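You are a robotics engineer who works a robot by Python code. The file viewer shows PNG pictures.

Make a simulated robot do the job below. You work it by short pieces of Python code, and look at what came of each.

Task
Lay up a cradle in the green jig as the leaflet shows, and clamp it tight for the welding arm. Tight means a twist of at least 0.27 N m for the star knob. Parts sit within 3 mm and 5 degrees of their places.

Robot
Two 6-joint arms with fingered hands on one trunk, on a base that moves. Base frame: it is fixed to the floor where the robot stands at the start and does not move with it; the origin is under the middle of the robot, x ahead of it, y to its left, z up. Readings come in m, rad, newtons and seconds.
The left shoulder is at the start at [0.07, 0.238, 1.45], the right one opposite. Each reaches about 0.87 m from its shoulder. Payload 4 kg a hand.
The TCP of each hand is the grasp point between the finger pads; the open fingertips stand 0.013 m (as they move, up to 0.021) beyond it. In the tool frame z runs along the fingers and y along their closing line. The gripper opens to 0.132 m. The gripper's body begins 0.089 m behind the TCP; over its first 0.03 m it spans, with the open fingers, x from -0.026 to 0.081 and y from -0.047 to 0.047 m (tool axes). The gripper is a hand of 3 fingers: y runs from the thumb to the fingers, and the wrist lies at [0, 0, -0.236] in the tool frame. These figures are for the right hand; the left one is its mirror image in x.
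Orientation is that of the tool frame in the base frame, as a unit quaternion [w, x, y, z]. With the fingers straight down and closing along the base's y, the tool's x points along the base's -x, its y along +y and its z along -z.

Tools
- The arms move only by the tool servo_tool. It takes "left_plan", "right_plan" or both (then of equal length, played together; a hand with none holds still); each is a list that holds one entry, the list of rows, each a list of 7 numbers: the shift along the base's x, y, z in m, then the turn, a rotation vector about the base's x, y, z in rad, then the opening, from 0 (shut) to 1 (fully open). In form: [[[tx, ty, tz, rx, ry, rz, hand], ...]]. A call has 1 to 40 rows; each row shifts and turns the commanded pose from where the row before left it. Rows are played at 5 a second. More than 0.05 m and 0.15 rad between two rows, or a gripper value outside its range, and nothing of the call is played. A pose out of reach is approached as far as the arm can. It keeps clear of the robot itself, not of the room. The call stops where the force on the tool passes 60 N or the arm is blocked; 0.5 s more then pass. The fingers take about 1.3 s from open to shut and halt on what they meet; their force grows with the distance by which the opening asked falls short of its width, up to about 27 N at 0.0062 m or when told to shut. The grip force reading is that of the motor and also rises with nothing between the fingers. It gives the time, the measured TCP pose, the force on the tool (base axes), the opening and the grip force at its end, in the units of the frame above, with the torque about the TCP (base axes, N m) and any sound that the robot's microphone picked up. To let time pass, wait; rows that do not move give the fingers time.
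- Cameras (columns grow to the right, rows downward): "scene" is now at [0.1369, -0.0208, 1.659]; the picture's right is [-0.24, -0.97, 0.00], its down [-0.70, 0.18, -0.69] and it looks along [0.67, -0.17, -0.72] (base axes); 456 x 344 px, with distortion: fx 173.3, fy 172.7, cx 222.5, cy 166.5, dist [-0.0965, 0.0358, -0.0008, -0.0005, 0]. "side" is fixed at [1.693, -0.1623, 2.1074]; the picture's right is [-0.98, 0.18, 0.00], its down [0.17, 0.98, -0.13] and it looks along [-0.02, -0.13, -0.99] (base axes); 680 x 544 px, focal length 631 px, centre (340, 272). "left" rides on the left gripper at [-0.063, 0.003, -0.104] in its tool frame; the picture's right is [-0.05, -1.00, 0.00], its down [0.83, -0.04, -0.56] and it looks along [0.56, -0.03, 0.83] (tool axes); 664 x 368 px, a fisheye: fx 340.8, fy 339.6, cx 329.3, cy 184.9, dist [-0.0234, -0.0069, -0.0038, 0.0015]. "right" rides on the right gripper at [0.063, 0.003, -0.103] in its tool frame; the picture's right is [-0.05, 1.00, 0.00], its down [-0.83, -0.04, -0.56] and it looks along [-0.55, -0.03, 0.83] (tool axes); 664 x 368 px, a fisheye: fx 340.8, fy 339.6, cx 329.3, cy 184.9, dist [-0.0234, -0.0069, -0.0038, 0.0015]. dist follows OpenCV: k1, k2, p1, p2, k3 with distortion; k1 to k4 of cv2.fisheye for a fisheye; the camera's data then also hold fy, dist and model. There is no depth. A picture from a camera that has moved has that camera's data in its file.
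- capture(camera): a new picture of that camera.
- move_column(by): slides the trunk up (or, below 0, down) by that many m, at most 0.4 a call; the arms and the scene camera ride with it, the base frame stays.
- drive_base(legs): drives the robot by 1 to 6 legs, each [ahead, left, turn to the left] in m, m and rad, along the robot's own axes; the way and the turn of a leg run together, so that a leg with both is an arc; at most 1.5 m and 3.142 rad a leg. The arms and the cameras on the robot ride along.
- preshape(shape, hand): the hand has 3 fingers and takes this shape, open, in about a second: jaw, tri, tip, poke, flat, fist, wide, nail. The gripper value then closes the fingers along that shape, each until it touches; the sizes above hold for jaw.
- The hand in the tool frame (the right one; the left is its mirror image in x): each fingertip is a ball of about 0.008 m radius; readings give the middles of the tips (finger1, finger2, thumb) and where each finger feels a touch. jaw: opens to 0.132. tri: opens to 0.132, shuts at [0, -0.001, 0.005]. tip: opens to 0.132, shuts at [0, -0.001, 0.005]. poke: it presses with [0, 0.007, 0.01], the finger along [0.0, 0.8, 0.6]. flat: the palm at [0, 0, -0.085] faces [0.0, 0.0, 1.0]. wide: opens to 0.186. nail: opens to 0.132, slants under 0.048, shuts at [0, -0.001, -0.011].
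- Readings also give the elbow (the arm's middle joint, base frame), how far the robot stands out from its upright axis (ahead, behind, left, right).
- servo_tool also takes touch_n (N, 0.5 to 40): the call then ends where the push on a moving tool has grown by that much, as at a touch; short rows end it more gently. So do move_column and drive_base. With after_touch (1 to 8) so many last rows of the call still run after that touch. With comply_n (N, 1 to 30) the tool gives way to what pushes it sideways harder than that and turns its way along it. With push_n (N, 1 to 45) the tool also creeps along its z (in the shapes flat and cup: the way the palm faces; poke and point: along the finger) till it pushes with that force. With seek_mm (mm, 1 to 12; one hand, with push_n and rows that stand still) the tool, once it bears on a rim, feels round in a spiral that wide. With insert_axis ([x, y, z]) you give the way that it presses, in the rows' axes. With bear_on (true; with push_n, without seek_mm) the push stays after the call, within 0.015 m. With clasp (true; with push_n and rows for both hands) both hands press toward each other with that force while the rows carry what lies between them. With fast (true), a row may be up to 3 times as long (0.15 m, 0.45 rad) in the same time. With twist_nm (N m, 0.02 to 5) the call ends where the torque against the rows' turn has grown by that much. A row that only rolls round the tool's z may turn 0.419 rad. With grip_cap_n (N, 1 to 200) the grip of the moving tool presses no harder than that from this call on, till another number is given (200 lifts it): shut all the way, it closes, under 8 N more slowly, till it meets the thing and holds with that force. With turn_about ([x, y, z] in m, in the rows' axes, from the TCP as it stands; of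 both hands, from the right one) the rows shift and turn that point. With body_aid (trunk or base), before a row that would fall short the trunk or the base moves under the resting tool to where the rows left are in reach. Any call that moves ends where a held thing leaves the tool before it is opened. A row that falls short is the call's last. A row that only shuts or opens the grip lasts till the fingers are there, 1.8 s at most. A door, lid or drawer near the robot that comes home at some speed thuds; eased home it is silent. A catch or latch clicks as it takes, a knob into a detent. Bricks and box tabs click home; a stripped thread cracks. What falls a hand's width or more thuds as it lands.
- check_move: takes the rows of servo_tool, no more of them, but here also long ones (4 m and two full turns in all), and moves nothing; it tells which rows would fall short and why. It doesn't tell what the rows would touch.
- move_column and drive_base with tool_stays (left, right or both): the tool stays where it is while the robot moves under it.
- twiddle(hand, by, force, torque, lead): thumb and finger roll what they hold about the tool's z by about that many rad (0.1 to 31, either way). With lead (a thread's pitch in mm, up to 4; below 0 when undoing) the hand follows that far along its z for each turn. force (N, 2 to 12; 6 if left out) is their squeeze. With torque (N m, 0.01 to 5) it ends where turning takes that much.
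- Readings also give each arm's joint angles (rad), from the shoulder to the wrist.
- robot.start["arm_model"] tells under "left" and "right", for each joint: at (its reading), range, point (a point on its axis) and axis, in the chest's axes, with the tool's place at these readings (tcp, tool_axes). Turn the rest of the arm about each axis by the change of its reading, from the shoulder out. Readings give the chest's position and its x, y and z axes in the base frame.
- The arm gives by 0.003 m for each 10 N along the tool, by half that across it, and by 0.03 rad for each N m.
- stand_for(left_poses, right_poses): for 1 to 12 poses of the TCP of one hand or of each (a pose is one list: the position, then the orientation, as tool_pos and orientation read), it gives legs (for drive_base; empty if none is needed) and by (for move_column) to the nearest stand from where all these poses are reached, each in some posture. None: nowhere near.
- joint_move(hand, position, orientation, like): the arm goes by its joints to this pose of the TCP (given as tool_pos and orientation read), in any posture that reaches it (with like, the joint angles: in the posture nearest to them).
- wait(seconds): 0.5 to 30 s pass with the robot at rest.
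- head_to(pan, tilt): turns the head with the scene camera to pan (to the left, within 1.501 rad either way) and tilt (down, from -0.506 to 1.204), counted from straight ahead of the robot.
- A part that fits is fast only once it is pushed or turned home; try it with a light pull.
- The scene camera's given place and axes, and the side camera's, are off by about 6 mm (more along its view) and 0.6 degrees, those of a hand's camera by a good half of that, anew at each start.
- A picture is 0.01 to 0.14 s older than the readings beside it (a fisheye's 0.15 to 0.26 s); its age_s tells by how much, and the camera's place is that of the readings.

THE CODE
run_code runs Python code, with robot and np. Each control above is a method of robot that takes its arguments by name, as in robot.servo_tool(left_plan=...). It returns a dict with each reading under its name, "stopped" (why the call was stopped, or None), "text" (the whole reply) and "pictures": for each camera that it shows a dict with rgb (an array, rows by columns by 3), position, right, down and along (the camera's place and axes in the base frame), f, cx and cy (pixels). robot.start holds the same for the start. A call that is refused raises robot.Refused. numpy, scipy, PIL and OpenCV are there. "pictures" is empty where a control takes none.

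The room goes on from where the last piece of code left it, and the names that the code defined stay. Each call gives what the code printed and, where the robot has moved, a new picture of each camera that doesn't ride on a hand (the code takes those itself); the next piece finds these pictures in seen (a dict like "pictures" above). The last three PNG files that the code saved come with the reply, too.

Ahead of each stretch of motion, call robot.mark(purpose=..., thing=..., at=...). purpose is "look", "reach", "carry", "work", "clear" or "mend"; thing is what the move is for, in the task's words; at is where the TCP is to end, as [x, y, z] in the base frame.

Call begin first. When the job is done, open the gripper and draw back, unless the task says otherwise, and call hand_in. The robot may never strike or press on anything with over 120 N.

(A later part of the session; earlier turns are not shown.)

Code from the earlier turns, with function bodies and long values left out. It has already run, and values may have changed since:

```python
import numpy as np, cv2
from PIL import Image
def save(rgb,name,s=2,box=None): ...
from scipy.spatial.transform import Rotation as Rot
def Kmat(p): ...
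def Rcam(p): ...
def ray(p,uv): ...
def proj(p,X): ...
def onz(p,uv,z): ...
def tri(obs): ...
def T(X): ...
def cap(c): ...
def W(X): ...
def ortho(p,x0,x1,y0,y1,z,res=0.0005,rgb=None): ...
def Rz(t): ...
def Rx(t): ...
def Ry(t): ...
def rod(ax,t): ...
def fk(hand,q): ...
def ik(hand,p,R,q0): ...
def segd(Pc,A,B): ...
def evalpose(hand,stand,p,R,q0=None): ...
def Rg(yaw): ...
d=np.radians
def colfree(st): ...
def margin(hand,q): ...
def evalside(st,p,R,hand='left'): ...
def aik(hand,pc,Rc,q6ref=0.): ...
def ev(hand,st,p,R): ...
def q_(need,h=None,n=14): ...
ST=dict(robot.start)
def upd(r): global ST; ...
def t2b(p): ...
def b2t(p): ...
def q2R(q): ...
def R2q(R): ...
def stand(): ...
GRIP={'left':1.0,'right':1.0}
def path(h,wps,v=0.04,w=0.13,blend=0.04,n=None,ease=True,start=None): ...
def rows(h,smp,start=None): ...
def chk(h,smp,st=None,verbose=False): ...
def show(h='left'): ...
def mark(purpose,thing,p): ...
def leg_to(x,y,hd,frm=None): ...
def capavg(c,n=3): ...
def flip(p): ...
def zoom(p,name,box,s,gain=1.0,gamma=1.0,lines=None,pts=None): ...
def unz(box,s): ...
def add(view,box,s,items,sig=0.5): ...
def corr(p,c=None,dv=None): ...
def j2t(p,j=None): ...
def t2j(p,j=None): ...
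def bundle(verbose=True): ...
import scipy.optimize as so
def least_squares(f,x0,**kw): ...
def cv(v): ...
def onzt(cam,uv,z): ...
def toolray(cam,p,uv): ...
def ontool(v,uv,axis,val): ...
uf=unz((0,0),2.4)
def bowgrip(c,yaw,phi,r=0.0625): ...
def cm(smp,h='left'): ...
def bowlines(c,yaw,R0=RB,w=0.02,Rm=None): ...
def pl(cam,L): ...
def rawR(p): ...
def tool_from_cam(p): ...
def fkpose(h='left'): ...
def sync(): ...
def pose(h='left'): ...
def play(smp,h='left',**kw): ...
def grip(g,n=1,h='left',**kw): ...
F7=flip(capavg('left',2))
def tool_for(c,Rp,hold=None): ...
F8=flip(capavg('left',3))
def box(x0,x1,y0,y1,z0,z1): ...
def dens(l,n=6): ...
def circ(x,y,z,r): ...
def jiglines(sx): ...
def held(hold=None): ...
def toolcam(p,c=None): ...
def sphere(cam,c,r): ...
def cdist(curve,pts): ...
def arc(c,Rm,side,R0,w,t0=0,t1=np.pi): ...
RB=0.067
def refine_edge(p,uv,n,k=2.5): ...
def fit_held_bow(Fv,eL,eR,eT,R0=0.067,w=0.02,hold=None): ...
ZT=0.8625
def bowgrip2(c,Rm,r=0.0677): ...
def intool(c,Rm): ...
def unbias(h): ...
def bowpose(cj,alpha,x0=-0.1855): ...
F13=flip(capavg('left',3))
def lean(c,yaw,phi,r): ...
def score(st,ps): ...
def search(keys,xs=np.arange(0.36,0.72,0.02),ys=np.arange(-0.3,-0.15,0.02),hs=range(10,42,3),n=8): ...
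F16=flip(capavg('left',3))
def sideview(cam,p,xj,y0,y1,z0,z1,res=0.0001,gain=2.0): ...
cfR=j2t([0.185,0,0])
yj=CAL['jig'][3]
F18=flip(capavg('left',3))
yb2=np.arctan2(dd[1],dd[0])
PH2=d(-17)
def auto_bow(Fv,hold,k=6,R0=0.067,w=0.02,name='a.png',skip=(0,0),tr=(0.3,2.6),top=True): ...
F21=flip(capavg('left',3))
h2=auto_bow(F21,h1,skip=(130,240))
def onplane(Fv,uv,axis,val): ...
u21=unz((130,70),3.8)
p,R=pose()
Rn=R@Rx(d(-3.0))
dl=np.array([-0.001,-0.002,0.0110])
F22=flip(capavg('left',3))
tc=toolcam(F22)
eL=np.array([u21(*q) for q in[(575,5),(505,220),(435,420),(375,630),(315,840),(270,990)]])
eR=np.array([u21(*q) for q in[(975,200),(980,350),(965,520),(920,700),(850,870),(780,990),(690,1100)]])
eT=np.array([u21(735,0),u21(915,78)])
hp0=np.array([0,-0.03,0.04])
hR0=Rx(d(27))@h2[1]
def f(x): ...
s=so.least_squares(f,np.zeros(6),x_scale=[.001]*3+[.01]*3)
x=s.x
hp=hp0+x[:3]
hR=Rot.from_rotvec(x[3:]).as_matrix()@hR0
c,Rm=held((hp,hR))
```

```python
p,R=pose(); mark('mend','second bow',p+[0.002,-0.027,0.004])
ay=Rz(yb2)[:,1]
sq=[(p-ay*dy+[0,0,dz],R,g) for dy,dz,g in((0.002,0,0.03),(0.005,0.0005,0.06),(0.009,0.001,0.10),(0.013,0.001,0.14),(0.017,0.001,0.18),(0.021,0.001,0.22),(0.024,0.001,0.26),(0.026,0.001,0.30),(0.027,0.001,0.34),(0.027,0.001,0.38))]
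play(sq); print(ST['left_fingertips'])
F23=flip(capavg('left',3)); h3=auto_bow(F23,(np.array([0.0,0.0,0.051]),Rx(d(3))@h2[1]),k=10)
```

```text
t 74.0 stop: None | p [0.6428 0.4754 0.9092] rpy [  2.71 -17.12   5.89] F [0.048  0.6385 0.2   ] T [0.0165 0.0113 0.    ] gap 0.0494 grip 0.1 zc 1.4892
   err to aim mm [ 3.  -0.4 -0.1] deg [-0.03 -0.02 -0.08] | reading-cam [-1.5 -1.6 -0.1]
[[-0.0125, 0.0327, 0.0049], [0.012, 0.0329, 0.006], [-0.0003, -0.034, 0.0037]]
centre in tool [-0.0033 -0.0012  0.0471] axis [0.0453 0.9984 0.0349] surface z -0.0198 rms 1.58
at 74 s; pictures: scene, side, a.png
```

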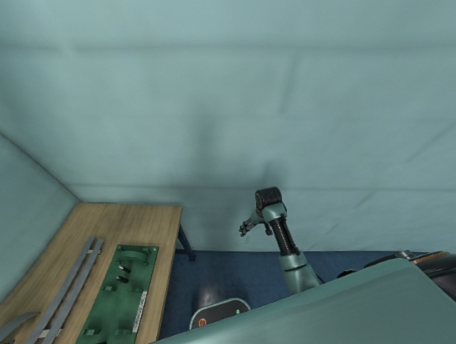

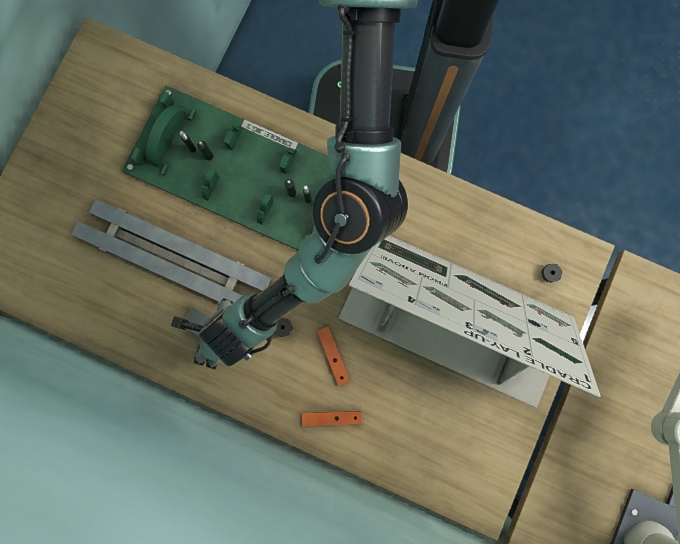

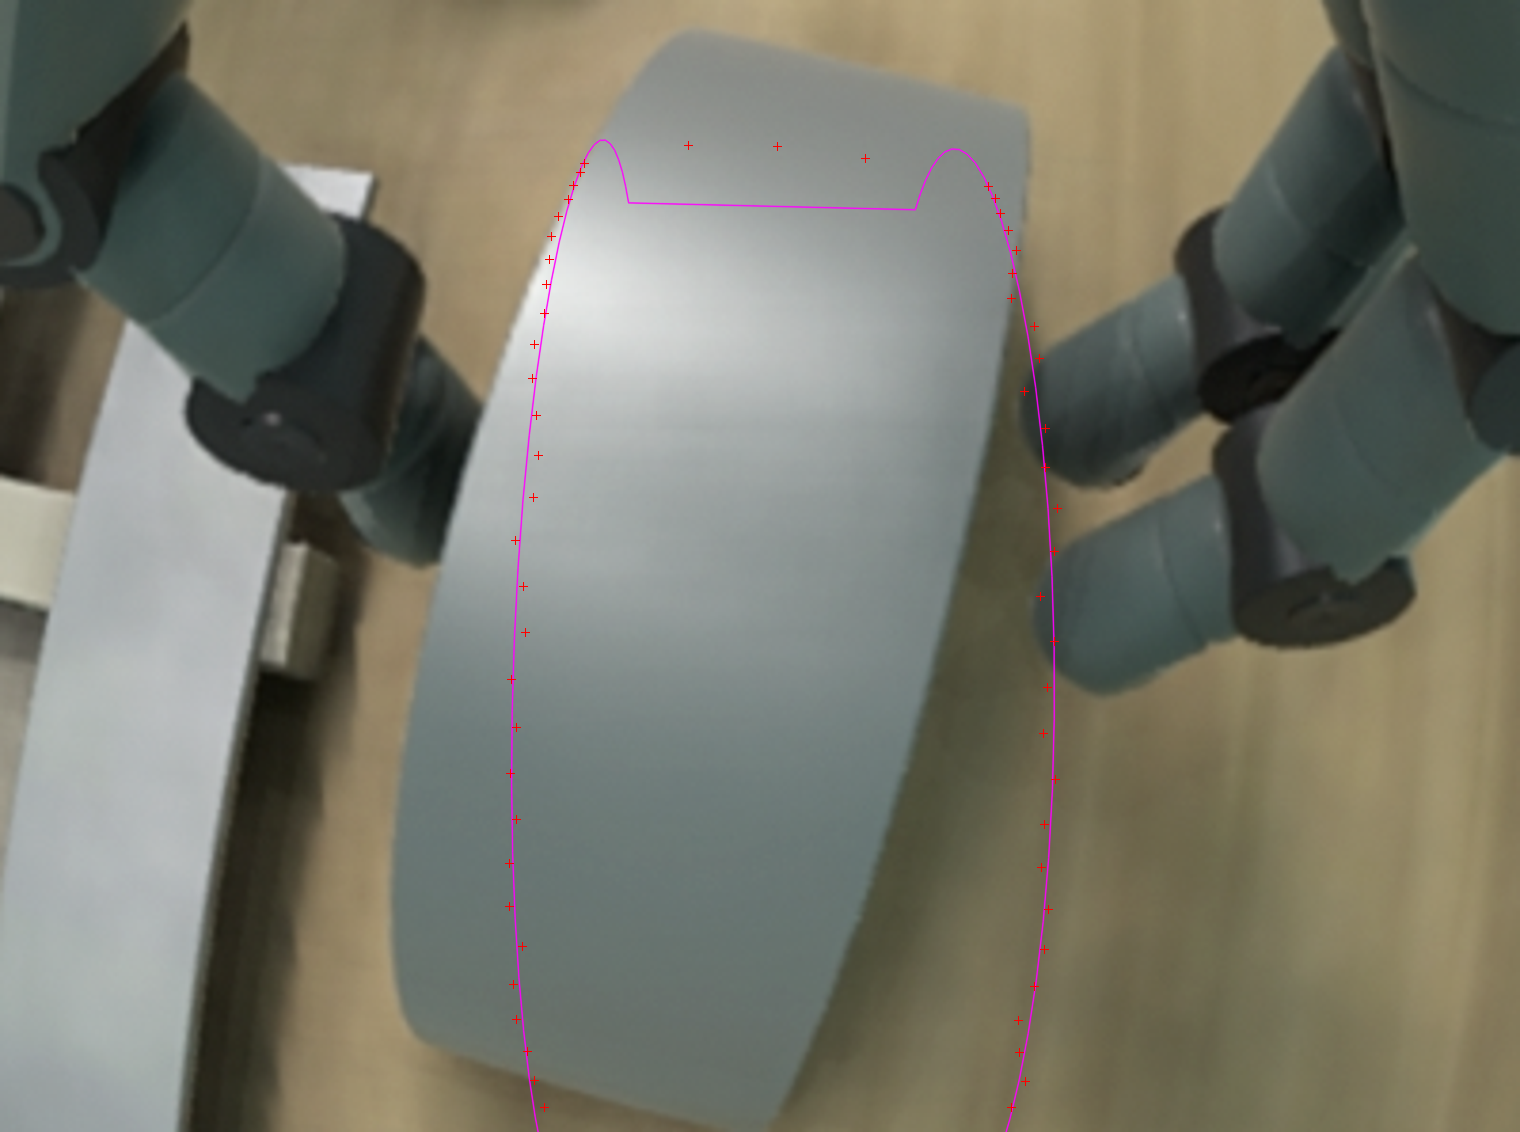

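```python
eL=np.array([u21(*q) for q in[(620,100),(550,240),(500,365),(430,610),(398,780),(392,920)]]); eR=np.array([u21(*q) for q in[(1029,160),(1012,300),(965,540),(915,750),(850,940),(775,1110)]]); eT=np.array([u21(720,32),u21(1000,100)]); eB=np.array([u21(450,1052),u21(680,1115)])
cam=corr(F23)
def f(x):
    c=np.array([x[0],x[1],x[3]]); Rm=Rz(x[2])
    pa=lambda sd,a0=0,a1=np.pi: proj(cam,t2b(arc(c,Rm,sd,RB,0.02,a0,a1)))
    tp=np.array([(lambda a_:a_[np.argmin(a_[:,1]*0.97-a_[:,0]*0.24)])(pa(sd,1.2,3.1)) for sd in(-1,1)])
    return np.concatenate([cdist(pa(-1),eL),cdist(pa(1),eR),cdist(tp,eT),[(x[3]-ZT)/0.001]])
s=so.least_squares(f,[0.65,0.472,d(-4),ZT],x_scale=[.001,.001,.01,.001]); x=s.x; print(x,np.degrees(x[2]),s.fun.round(1))
cb2=np.array([x[0],x[1],x[3]]); yb2=x[2]; h3=auto_bow(F23,intool(cb2,Rz(yb2)),k=3,skip=(150,250)); print(intool(cb2,Rz(yb2)))
```

```text
[ 0.6451  0.4717 -0.0935  0.8607] -5.354306692842275 [ 0.6  0.9  0.4  0.2 -0.5  0.1 -0.7 -0.8 -0.5  0.8 -0.2 -0.3 -0.2 -0.2 -1.8]
centre in tool [ 0.0121 -0.0061  0.047 ] axis [-0.1875  0.977   0.1013] surface z -0.0189 rms 0.54
(array([ 0.0125, -0.0061,  0.0467]), array([[-0.9373, -0.1864, -0.2943],
       [-0.2085,  0.977 ,  0.0452],
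       [ 0.2791,  0.1038, -0.9546]]))
at 74 s; pictures: a.png
```

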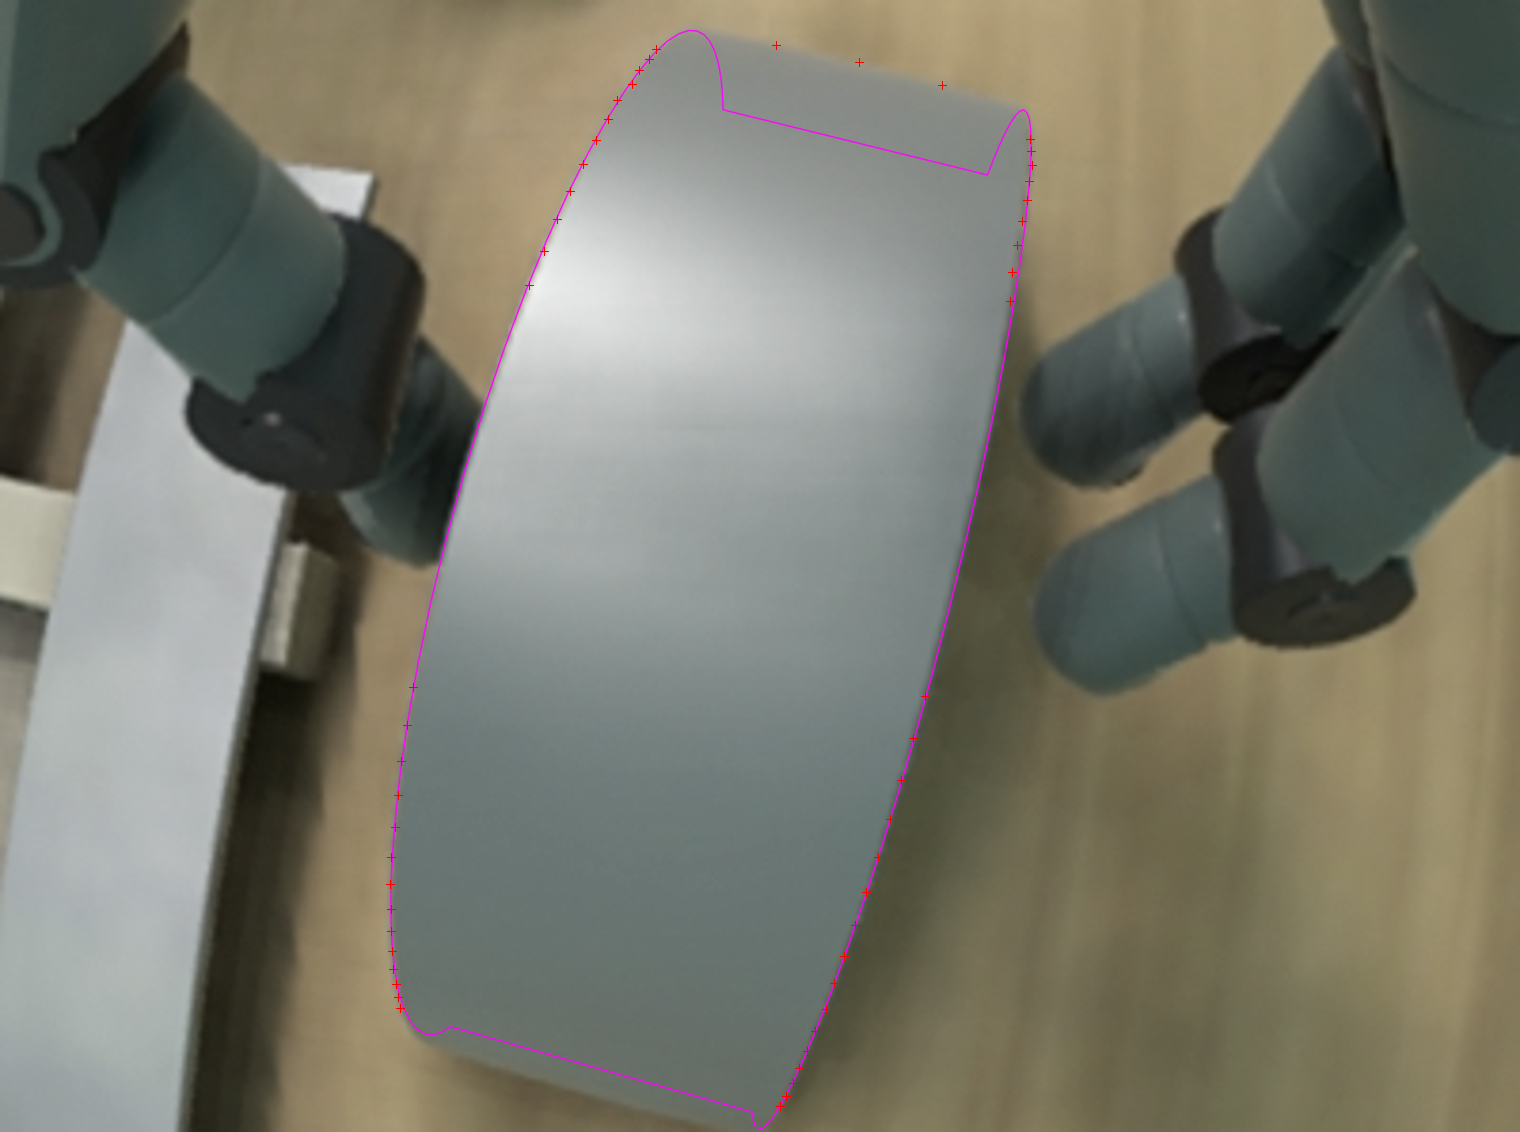

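```python
def planeview(cam,p,o,e1,e2,n1,n2,res,gain=1.5,tick=0.005):
    a1=np.arange(n1[0],n1[1],res); a2=np.arange(n2[1],n2[0],-res); G=np.stack(np.meshgrid(a1,a2),-1).reshape(-1,2)
    X=np.array(o)+G[:,:1]*np.array(e1)+G[:,1:]*np.array(e2)
    uv=proj(cam,t2b(X)).reshape(len(a2),len(a1),2).astype(np.float32)
    im=cv2.remap(p['rgb'],uv[...,0],uv[...,1],cv2.INTER_CUBIC); im=(np.clip(im/255*gain,0,1)**0.85*255).astype(np.uint8)
    for y in np.arange(np.ceil(n1[0]/tick)*tick,n1[1],tick):
        for z in np.arange(np.ceil(n2[0]/tick)*tick,n2[1],tick): cv2.drawMarker(im,(int((y-n1[0])/res),int((n2[1]-z)/res)),(255,0,0),cv2.MARKER_CROSS,3,1)
    return im
Image.fromarray(np.vstack([planeview(cv('F16'),F16,j2t([-0.165,0,0]),[0,1,0],[0,0,1],(-0.07,0.07),(0.04,0.075),0.0001,tick=0.005),planeview(corr(F18),F18,j2t([-0.165,0,0]),[0,1,0],[0,0,1],(-0.07,0.07),(0.04,0.075),0.0001)])).save('a.png')
zoom(F22,'b.png',(50,150,200,300),8,1.5,0.8); zoom(F18,'c.png',(150,150,300,300),8,1.1,0.9)
```

```text
at 74 s; pictures: a.png, b.png, c.png
```

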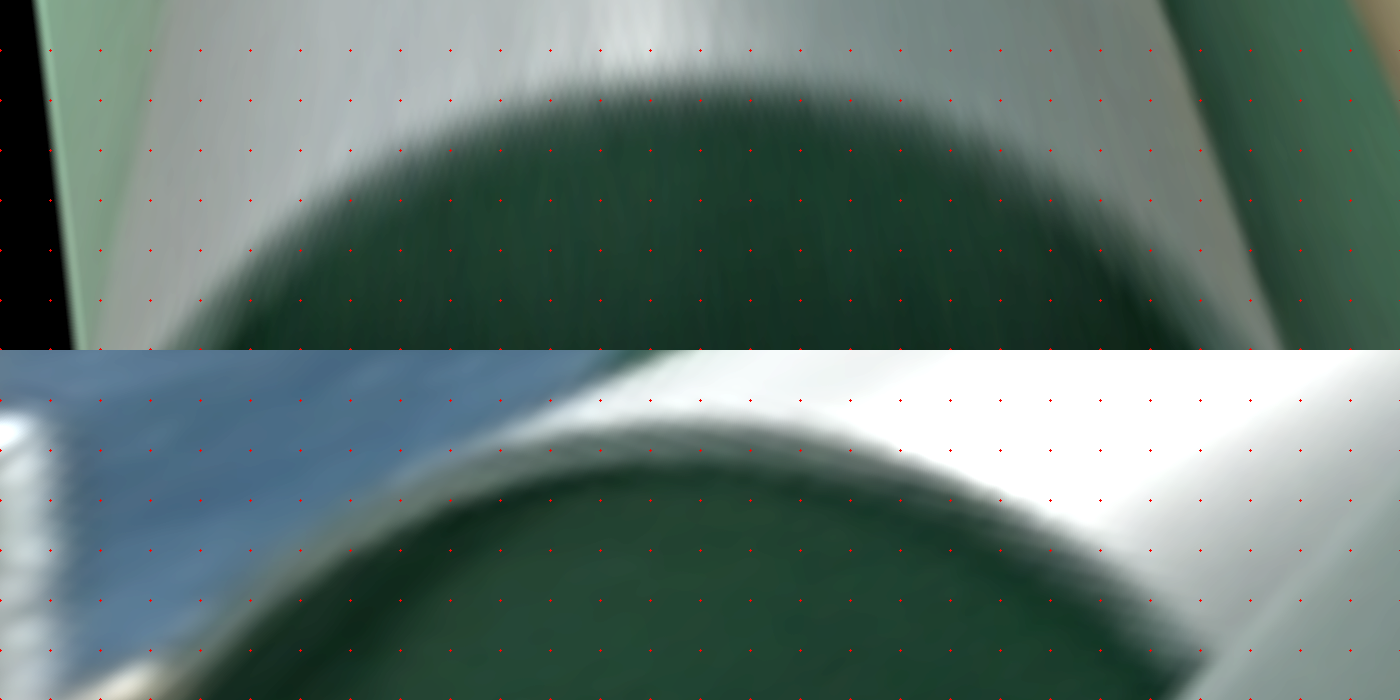

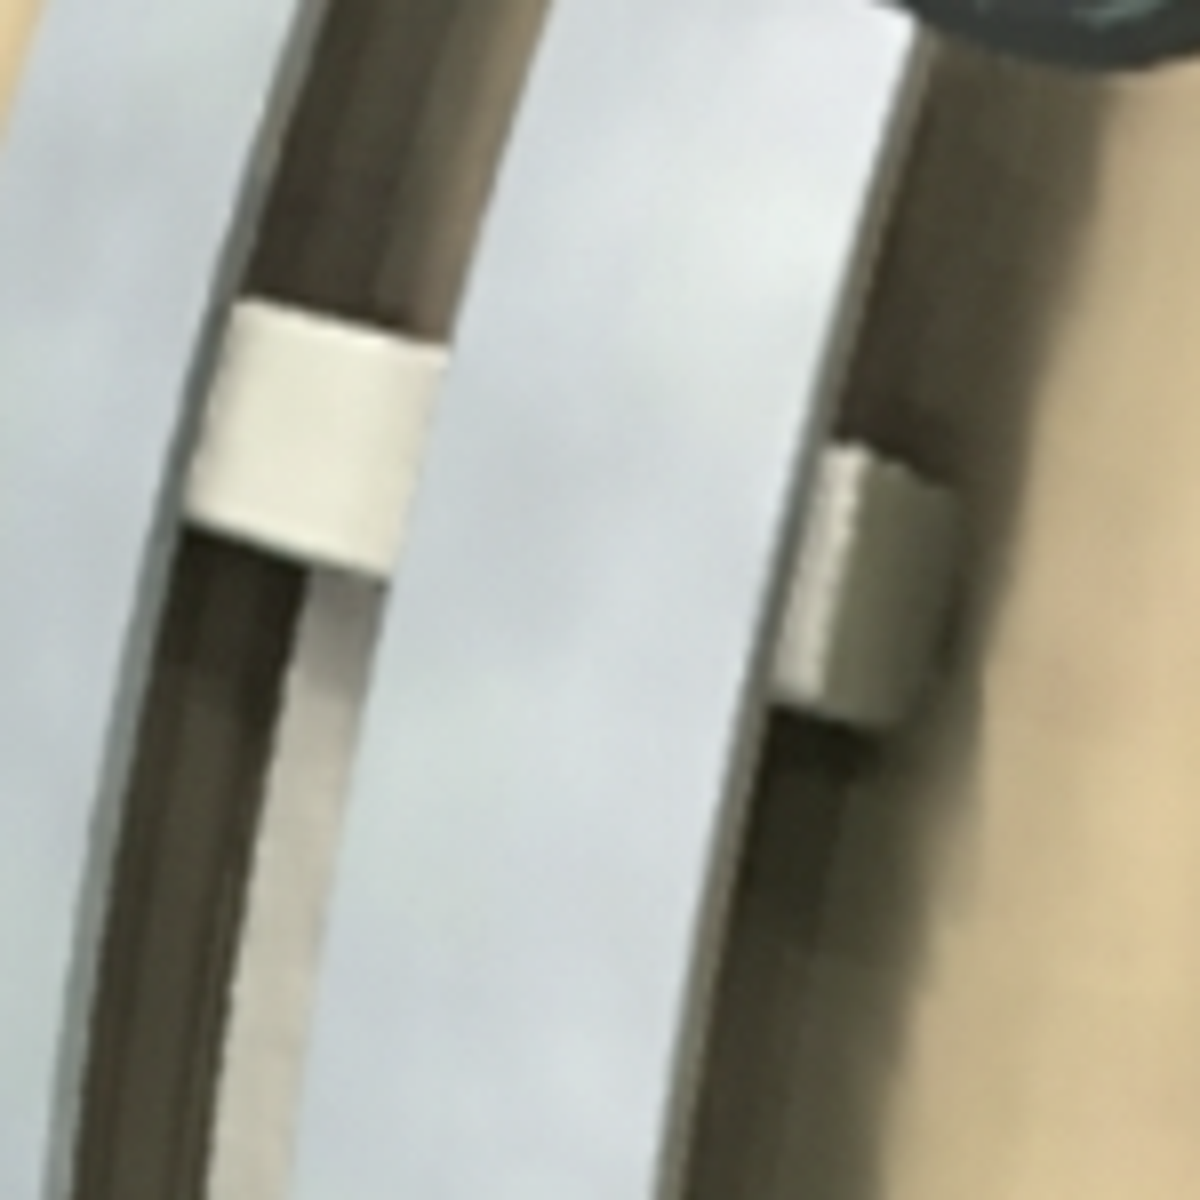

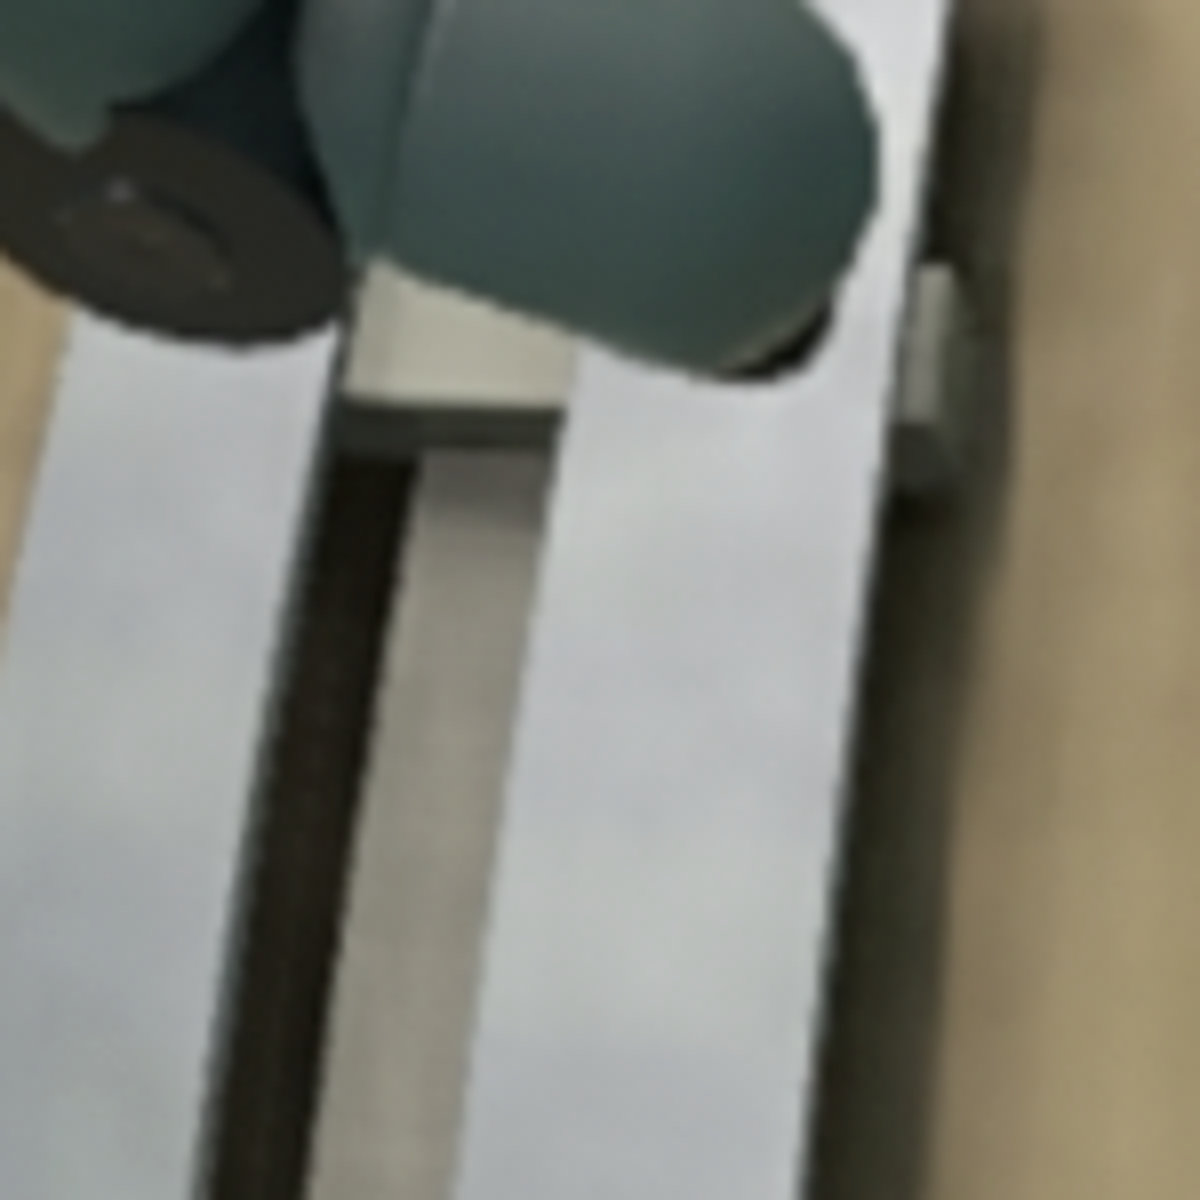

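```python
c,Rm=held(h3); cb2=c; yb2=np.arctan2(-Rm[0,1],Rm[1,1]); print(cb2,np.degrees(yb2))
pg,R0_=lean(cb2,yb2,PH2,0.0684); Rgp=R0_@Rx(d(-1.6)); mark('mend','second bow',pg)
play(path('left',[(pg,Rgp,0.38)],v=0.008,w=0.06))
F24=flip(capavg('left',3)); h4=auto_bow(F24,intool(cb2,Rz(yb2)),k=7)
```

```text
[0.6454 0.4718 0.8605] -5.372465494555731
t 75.7 stop: None | p [0.6235 0.4738 0.9264] rpy [  1.83 -16.92  -5.57] F [ 0.7295 -0.7126 -0.5   ] T [ 0.0278 -0.0052  0.    ] gap 0.0496 grip 0.0 zc 1.4893
   err to aim mm [-2.   0.1  0.5] deg [ 0.22  0.06 -0.13] | reading-cam [-0.3 -0.4 -0.4]
centre in tool [ 0.0002 -0.0034  0.0678] axis [-0.0005  0.9995  0.0321] surface z 0.0008 rms 0.48
at 76 s; pictures: scene, side, a.png
```

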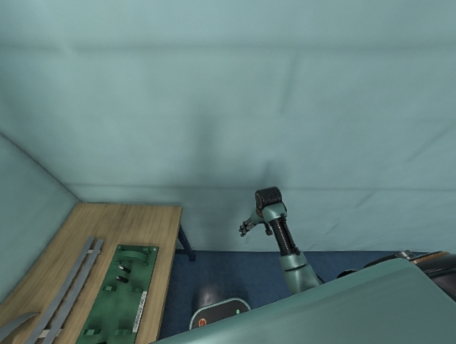

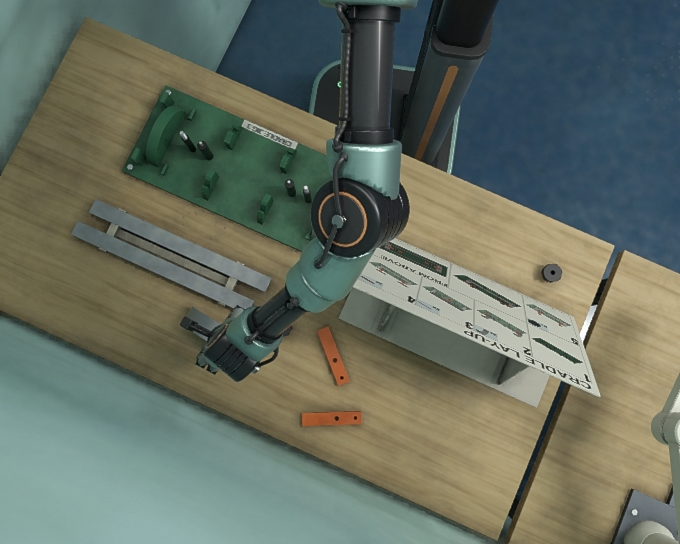

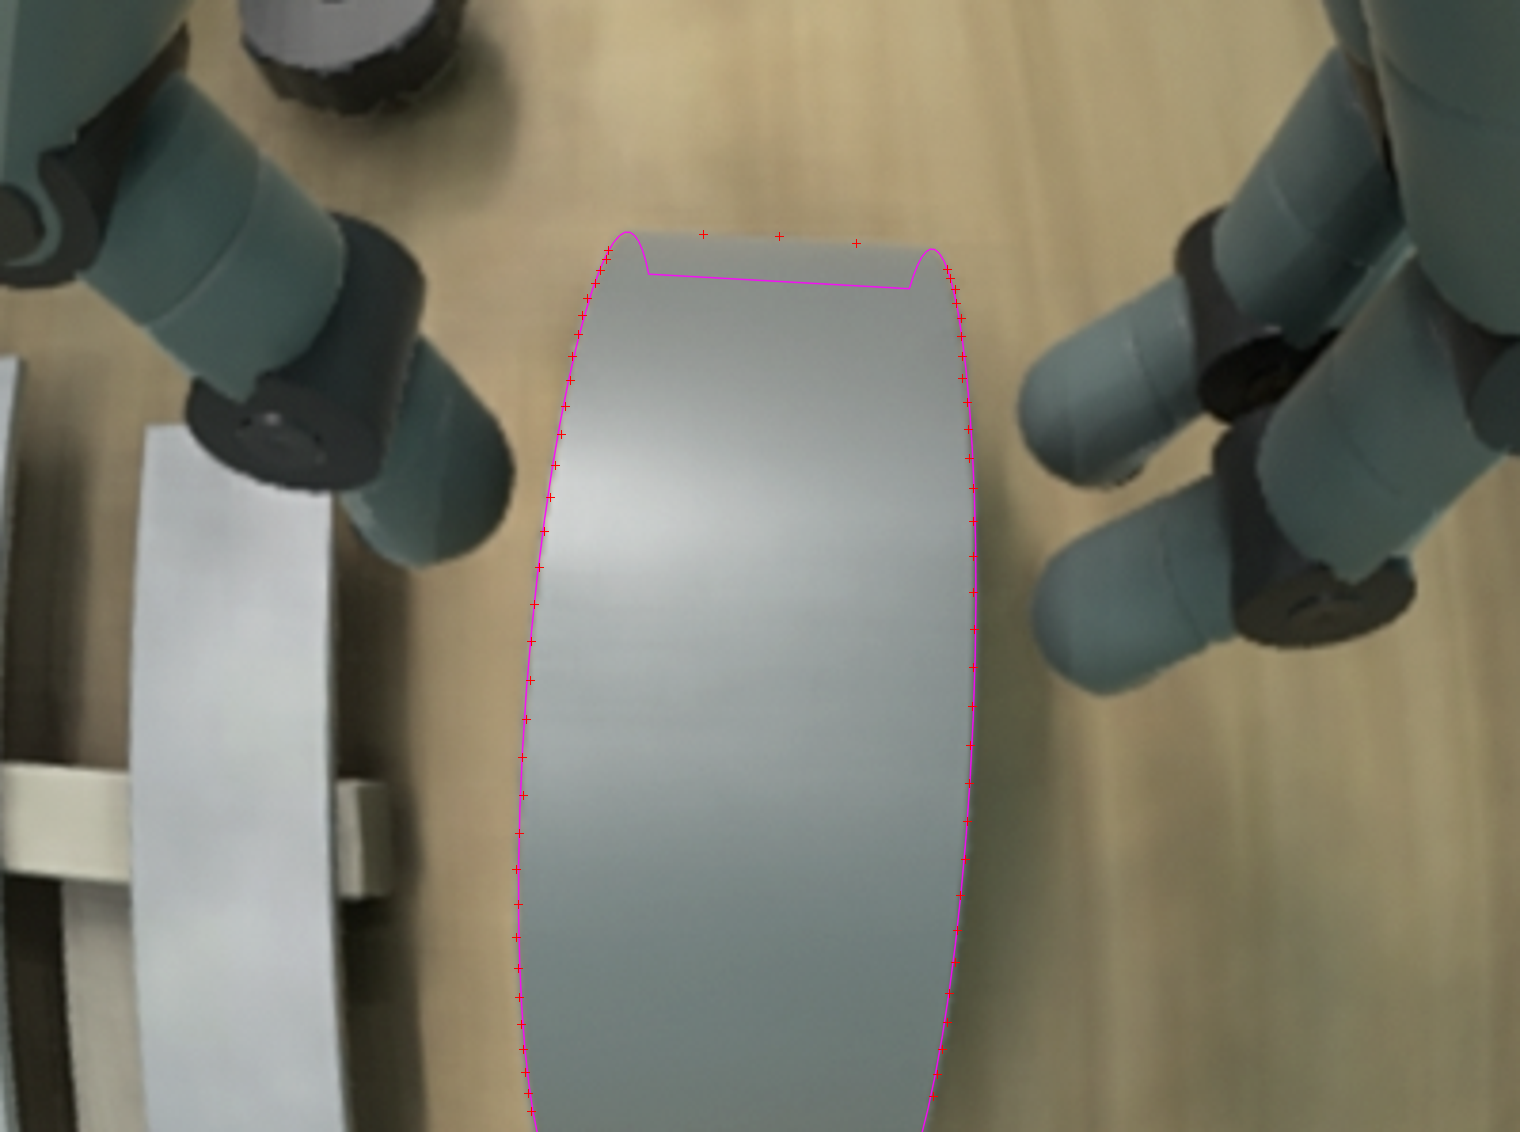

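```python
p,R=pose(); pt=p+R@[0,-0.0011,-0.0012]
play([(pt,R,0.35),(pt,R,0.33)])
grip(0.10,grip_cap_n=14)
F25=flip(capavg('left',2)); h5=auto_bow(F25,(h4[0]+[0,0.0011,0.0012],h4[1]),k=5,skip=(150,255))
```

```text
t 76.6 stop: None | p [0.622  0.4729 0.9262] rpy [  1.81 -16.87  -5.6 ] F [ 0.278  -0.0522  0.7   ] T [-0.0361 -0.0004 -0.01  ] gap 0.0445 grip 0.0 zc 1.4893
   err to aim mm [-1.1  0.1 -1.3] deg [-0.01  0.05 -0.03] | reading-cam [ 0.5 -0.  -0.7]
t 77.6 stop: None | p [0.6221 0.4727 0.9258] rpy [  1.8  -16.88  -5.59] F [ 1.0732  0.7337 -0.7   ] T [ 0.033   0.0226 -0.03  ] gap 0.0372 grip 13.3 zc 1.4892
   tips [[-0.0125, 0.0263, 0.0051], [0.0127, 0.0256, 0.0047], [0.0003, -0.0256, 0.0039]]
    ['left_touch: [[-0.0123, 0.0209, 0.0038], [0.0105, 0.0208, 0.005], [0.0002, -0.0193, 0.0044]]']
centre in tool [-0.0001 -0.0018  0.0681] axis [0.0055 0.9996 0.0271] surface z 0.0011 rms 0.31
at 78 s; pictures: scene, side, a.png
```

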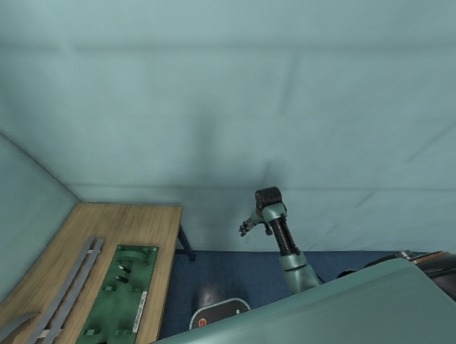

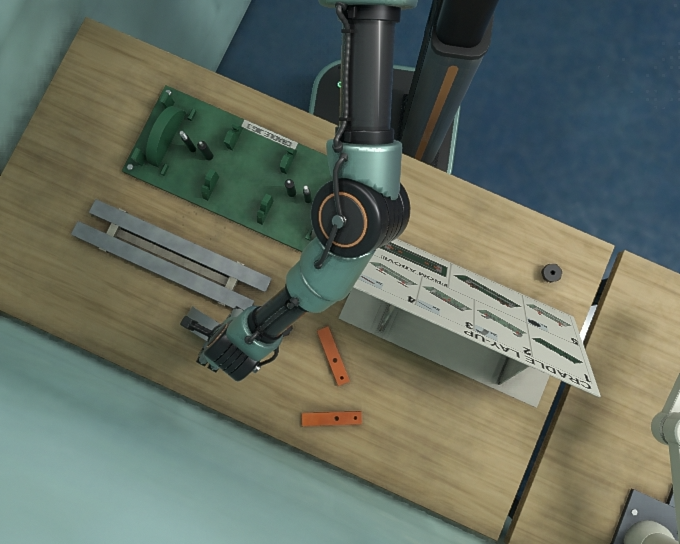

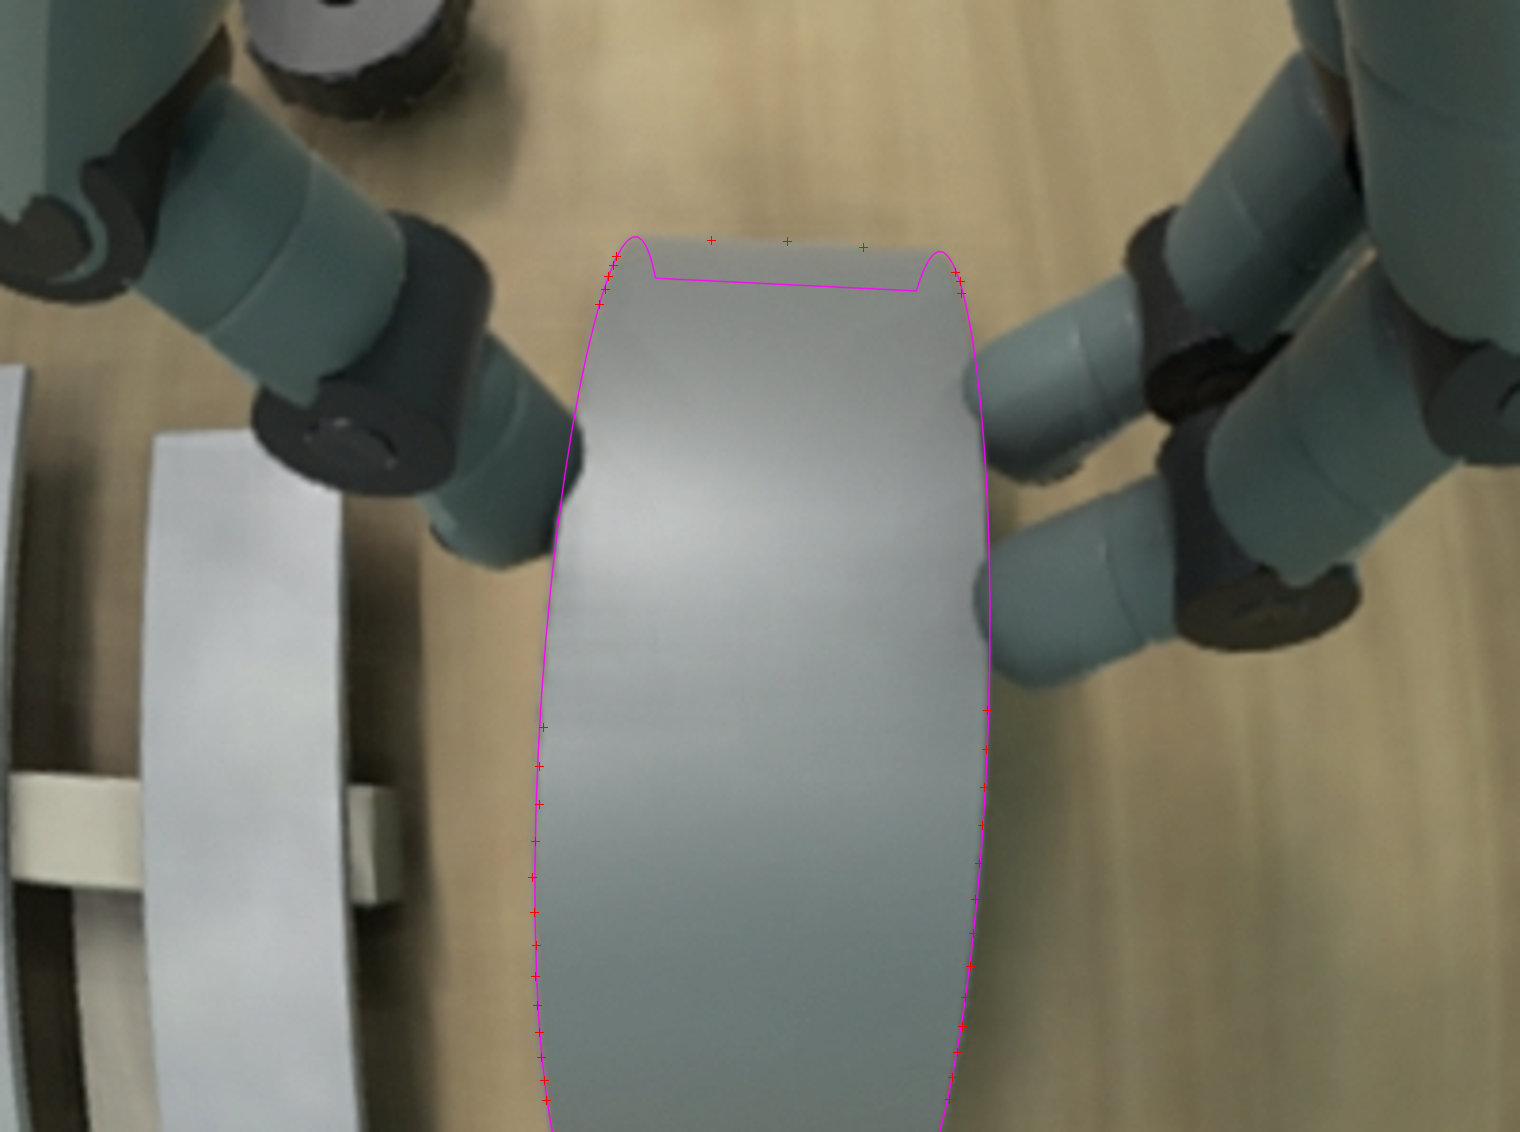

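```python
HOLD=h5; c,Rm=held(); RbR=Rz(yj-np.pi/2)
mark('carry','second bow',tool_for(cfR,RbR)[0])
sa=path('left',[tool_for(c+[0.002,0,0.03],Rm),tool_for([0.76,0.45,ZT+0.045],Rz(d(-35)))],v=0.028,w=0.11,blend=0.02); chk('left',sa)
play(sa); print(ST['left_fingertips'])
F26=flip(capavg('left',2)); h6=auto_bow(F26,h5,k=5,skip=(150,255))
```

```text
left rows 8 min margin 0.47 min leaflet clearance 0.106 q6 -0.08 0.19 max dq 0.14
t 79.8 stop: None | p [0.7459 0.4616 0.9722] rpy [  1.54 -17.23 -35.22] F [ 0.417  -0.0783 -2.2   ] T [ 0.0278 -0.0052 -0.02  ] gap 0.0367 grip 14.2 zc 1.4892
   err to aim mm [ 2.3  0.2 -0.4] deg [-0.27 -0.2   0.08] | reading-cam [-0.3 -2.2  0.3]
    ['left_touch: [[-0.0125, 0.0214, 0.0044], [0.0103, 0.0211, 0.0045], [-0.0003, -0.019, 0.004]]']
[[-0.0122, 0.026, 0.0045], [0.0127, 0.0256, 0.0047], [0.0003, -0.0256, 0.0039]]
centre in tool [ 0.0052 -0.0021  0.068 ] axis [0.0082 0.9995 0.03  ] surface z 0.0012 rms 0.5
at 80 s; pictures: scene, side, a.png
```

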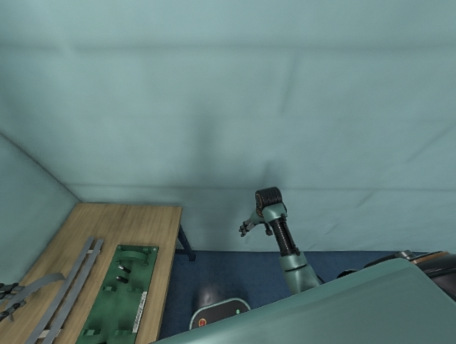

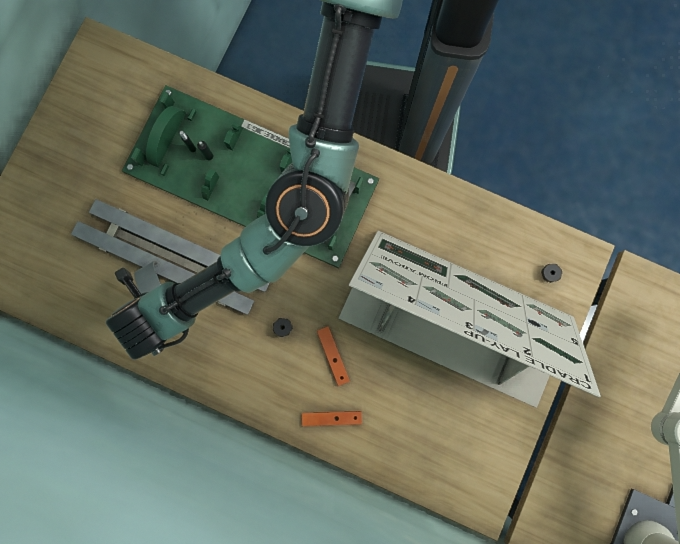

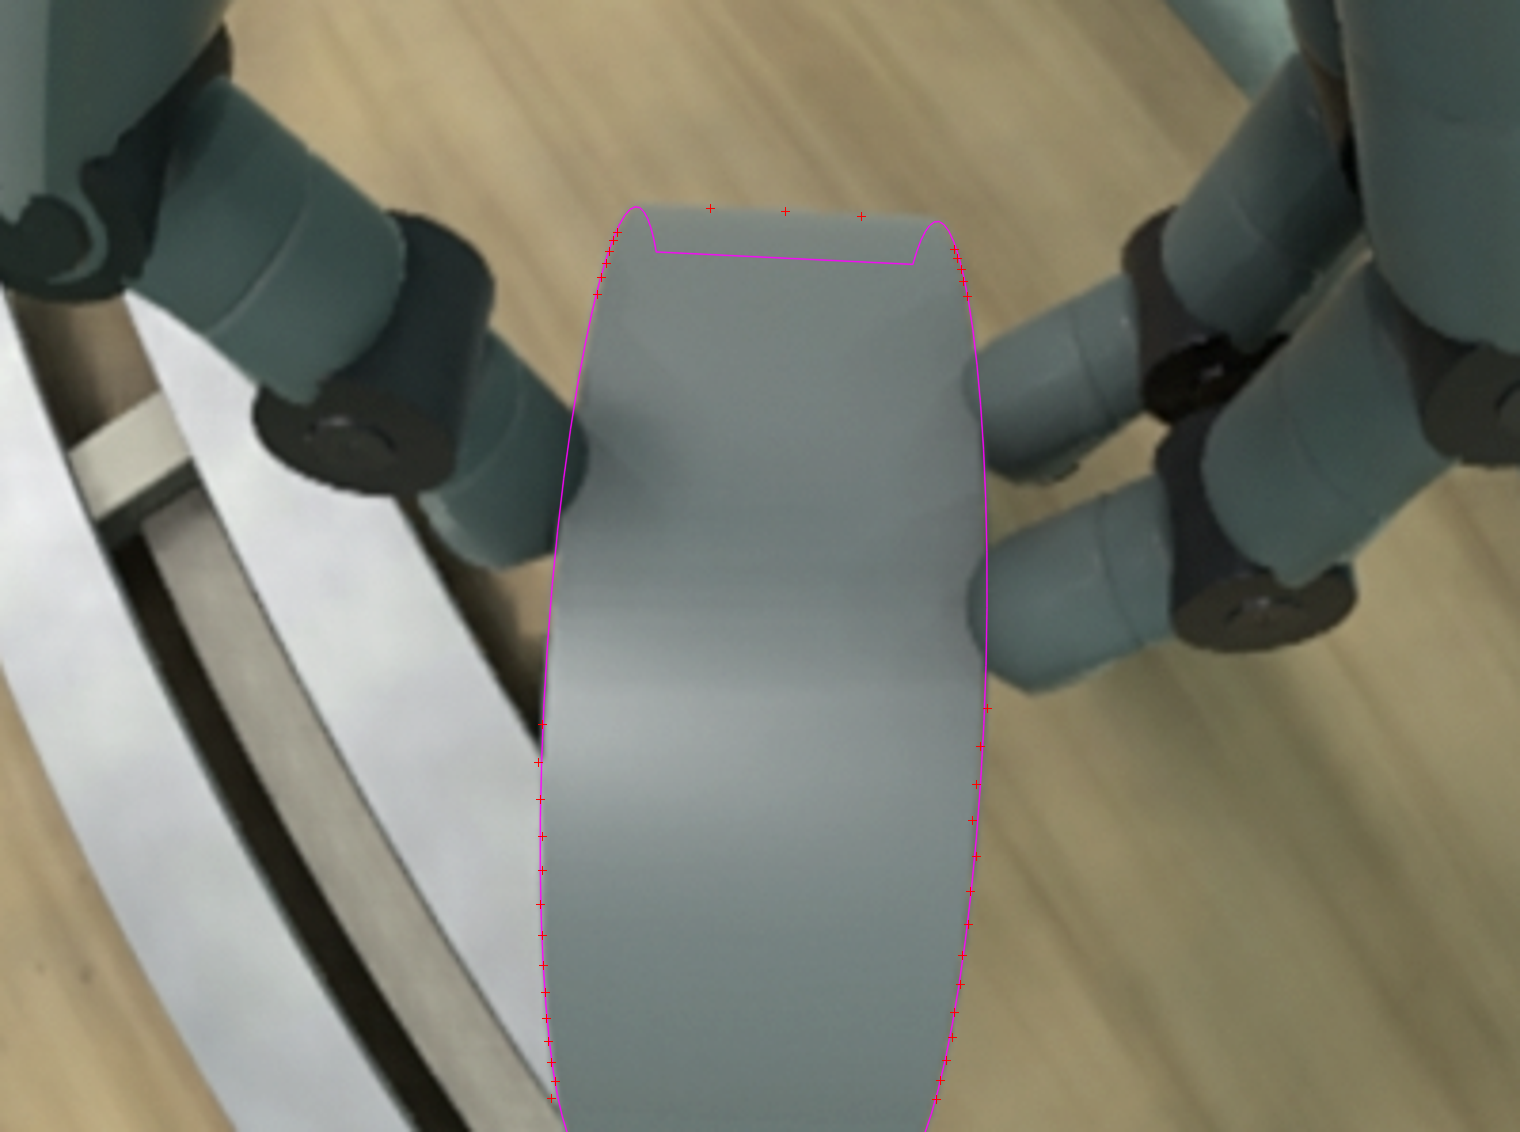

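```python
def repivot(hnew,hold):
    """the turn about the bow's own axis follows from a pivot at the fingertips"""
    piv=np.array([0,0,0.004]); a0=hold[0]-piv; a1=hnew[0]-piv
    ang=np.arctan2(a1[0],a1[2])-np.arctan2(a0[0],a0[2]); return hnew[0],Rot.from_rotvec(hnew[1][:,1]*ang).as_matrix()@hnew[1],ang
hp,hR,ang=repivot(h6,h5); HOLD=(hp,hR); print(np.degrees(ang))
def bp(c,yaw,beta): return tool_for(c,Rz(yaw)@Ry(beta))
W=[bp([0.85,0.39,0.962],d(-68),d(27)),bp([0.903,0.275,0.977],yj-np.pi/2,d(24)),bp([cfR[0],0.19,0.962],yj-np.pi/2,d(9)),bp(cfR+[0,0,0.054],yj-np.pi/2,0)]
sb=path('left',W,v=0.042,w=0.13,blend=0.025); chk('left',sb); cm(sb)
for p_,R_,g in sb:
    cc=p_+R_@HOLD[0]; RR=R_@HOLD[1]; nf=t2j(cc+RR@[0.063,0,0]); ff=t2j(cc+RR@[-0.063,0,0]); print('near foot',nf,'r %.3f'%np.hypot(nf[1],nf[2]),'far',ff,'lean %.0f'%np.degrees(np.arcsin(R_[2,0])))
```

```text
4.79862594991029
left rows 14 min margin 0.23 min leaflet clearance 0.136 q6 -0.29 0.07 max dq 0.15
every row is in reach
near foot [0.0967 0.248  0.029 ] r 0.250 far [-0.0022  0.3247  0.0426] lean -15
near foot [0.106  0.2344 0.0332] r 0.237 far [0.0146 0.3185 0.0541] lean -12
near foot [0.1167 0.2193 0.0385] r 0.223 far [0.0351 0.3107 0.0679] lean -8
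near foot [0.1272 0.2054 0.0441] r 0.210 far [0.0565 0.3026 0.082 ] lean -4
near foot [0.1377 0.1926 0.0502] r 0.199 far [0.0787 0.2939 0.0963] lean -0
near foot [0.1481 0.1803 0.0566] r 0.189 far [0.1016 0.2842 0.1107] lean 4
near foot [0.1587 0.1528 0.0629] r 0.165 far [0.1249 0.2604 0.119 ] lean 5
near foot [0.169  0.1138 0.0686] r 0.133 far [0.1483 0.2257 0.1228] lean 4
near foot [0.1788 0.0755 0.0743] r 0.106 far [0.1716 0.1899 0.1266] lean 3
near foot [0.1841 0.0354 0.077 ] r 0.085 far [0.1841 0.1533 0.1215] lean -1
near foot [ 0.1848 -0.0066  0.0773] r 0.078 far [0.1848 0.1158 0.1071] lean -8
near foot [ 0.1851 -0.0413  0.0712] r 0.082 far [0.1851 0.0838 0.0858] lean -15
near foot [ 0.185  -0.0564  0.0595] r 0.082 far [0.185  0.0695 0.0641] lean -20
near foot [ 0.185 -0.063  0.054] r 0.083 far [0.185 0.063 0.054] lean -22
at 80 s; pictures: scene, side
```

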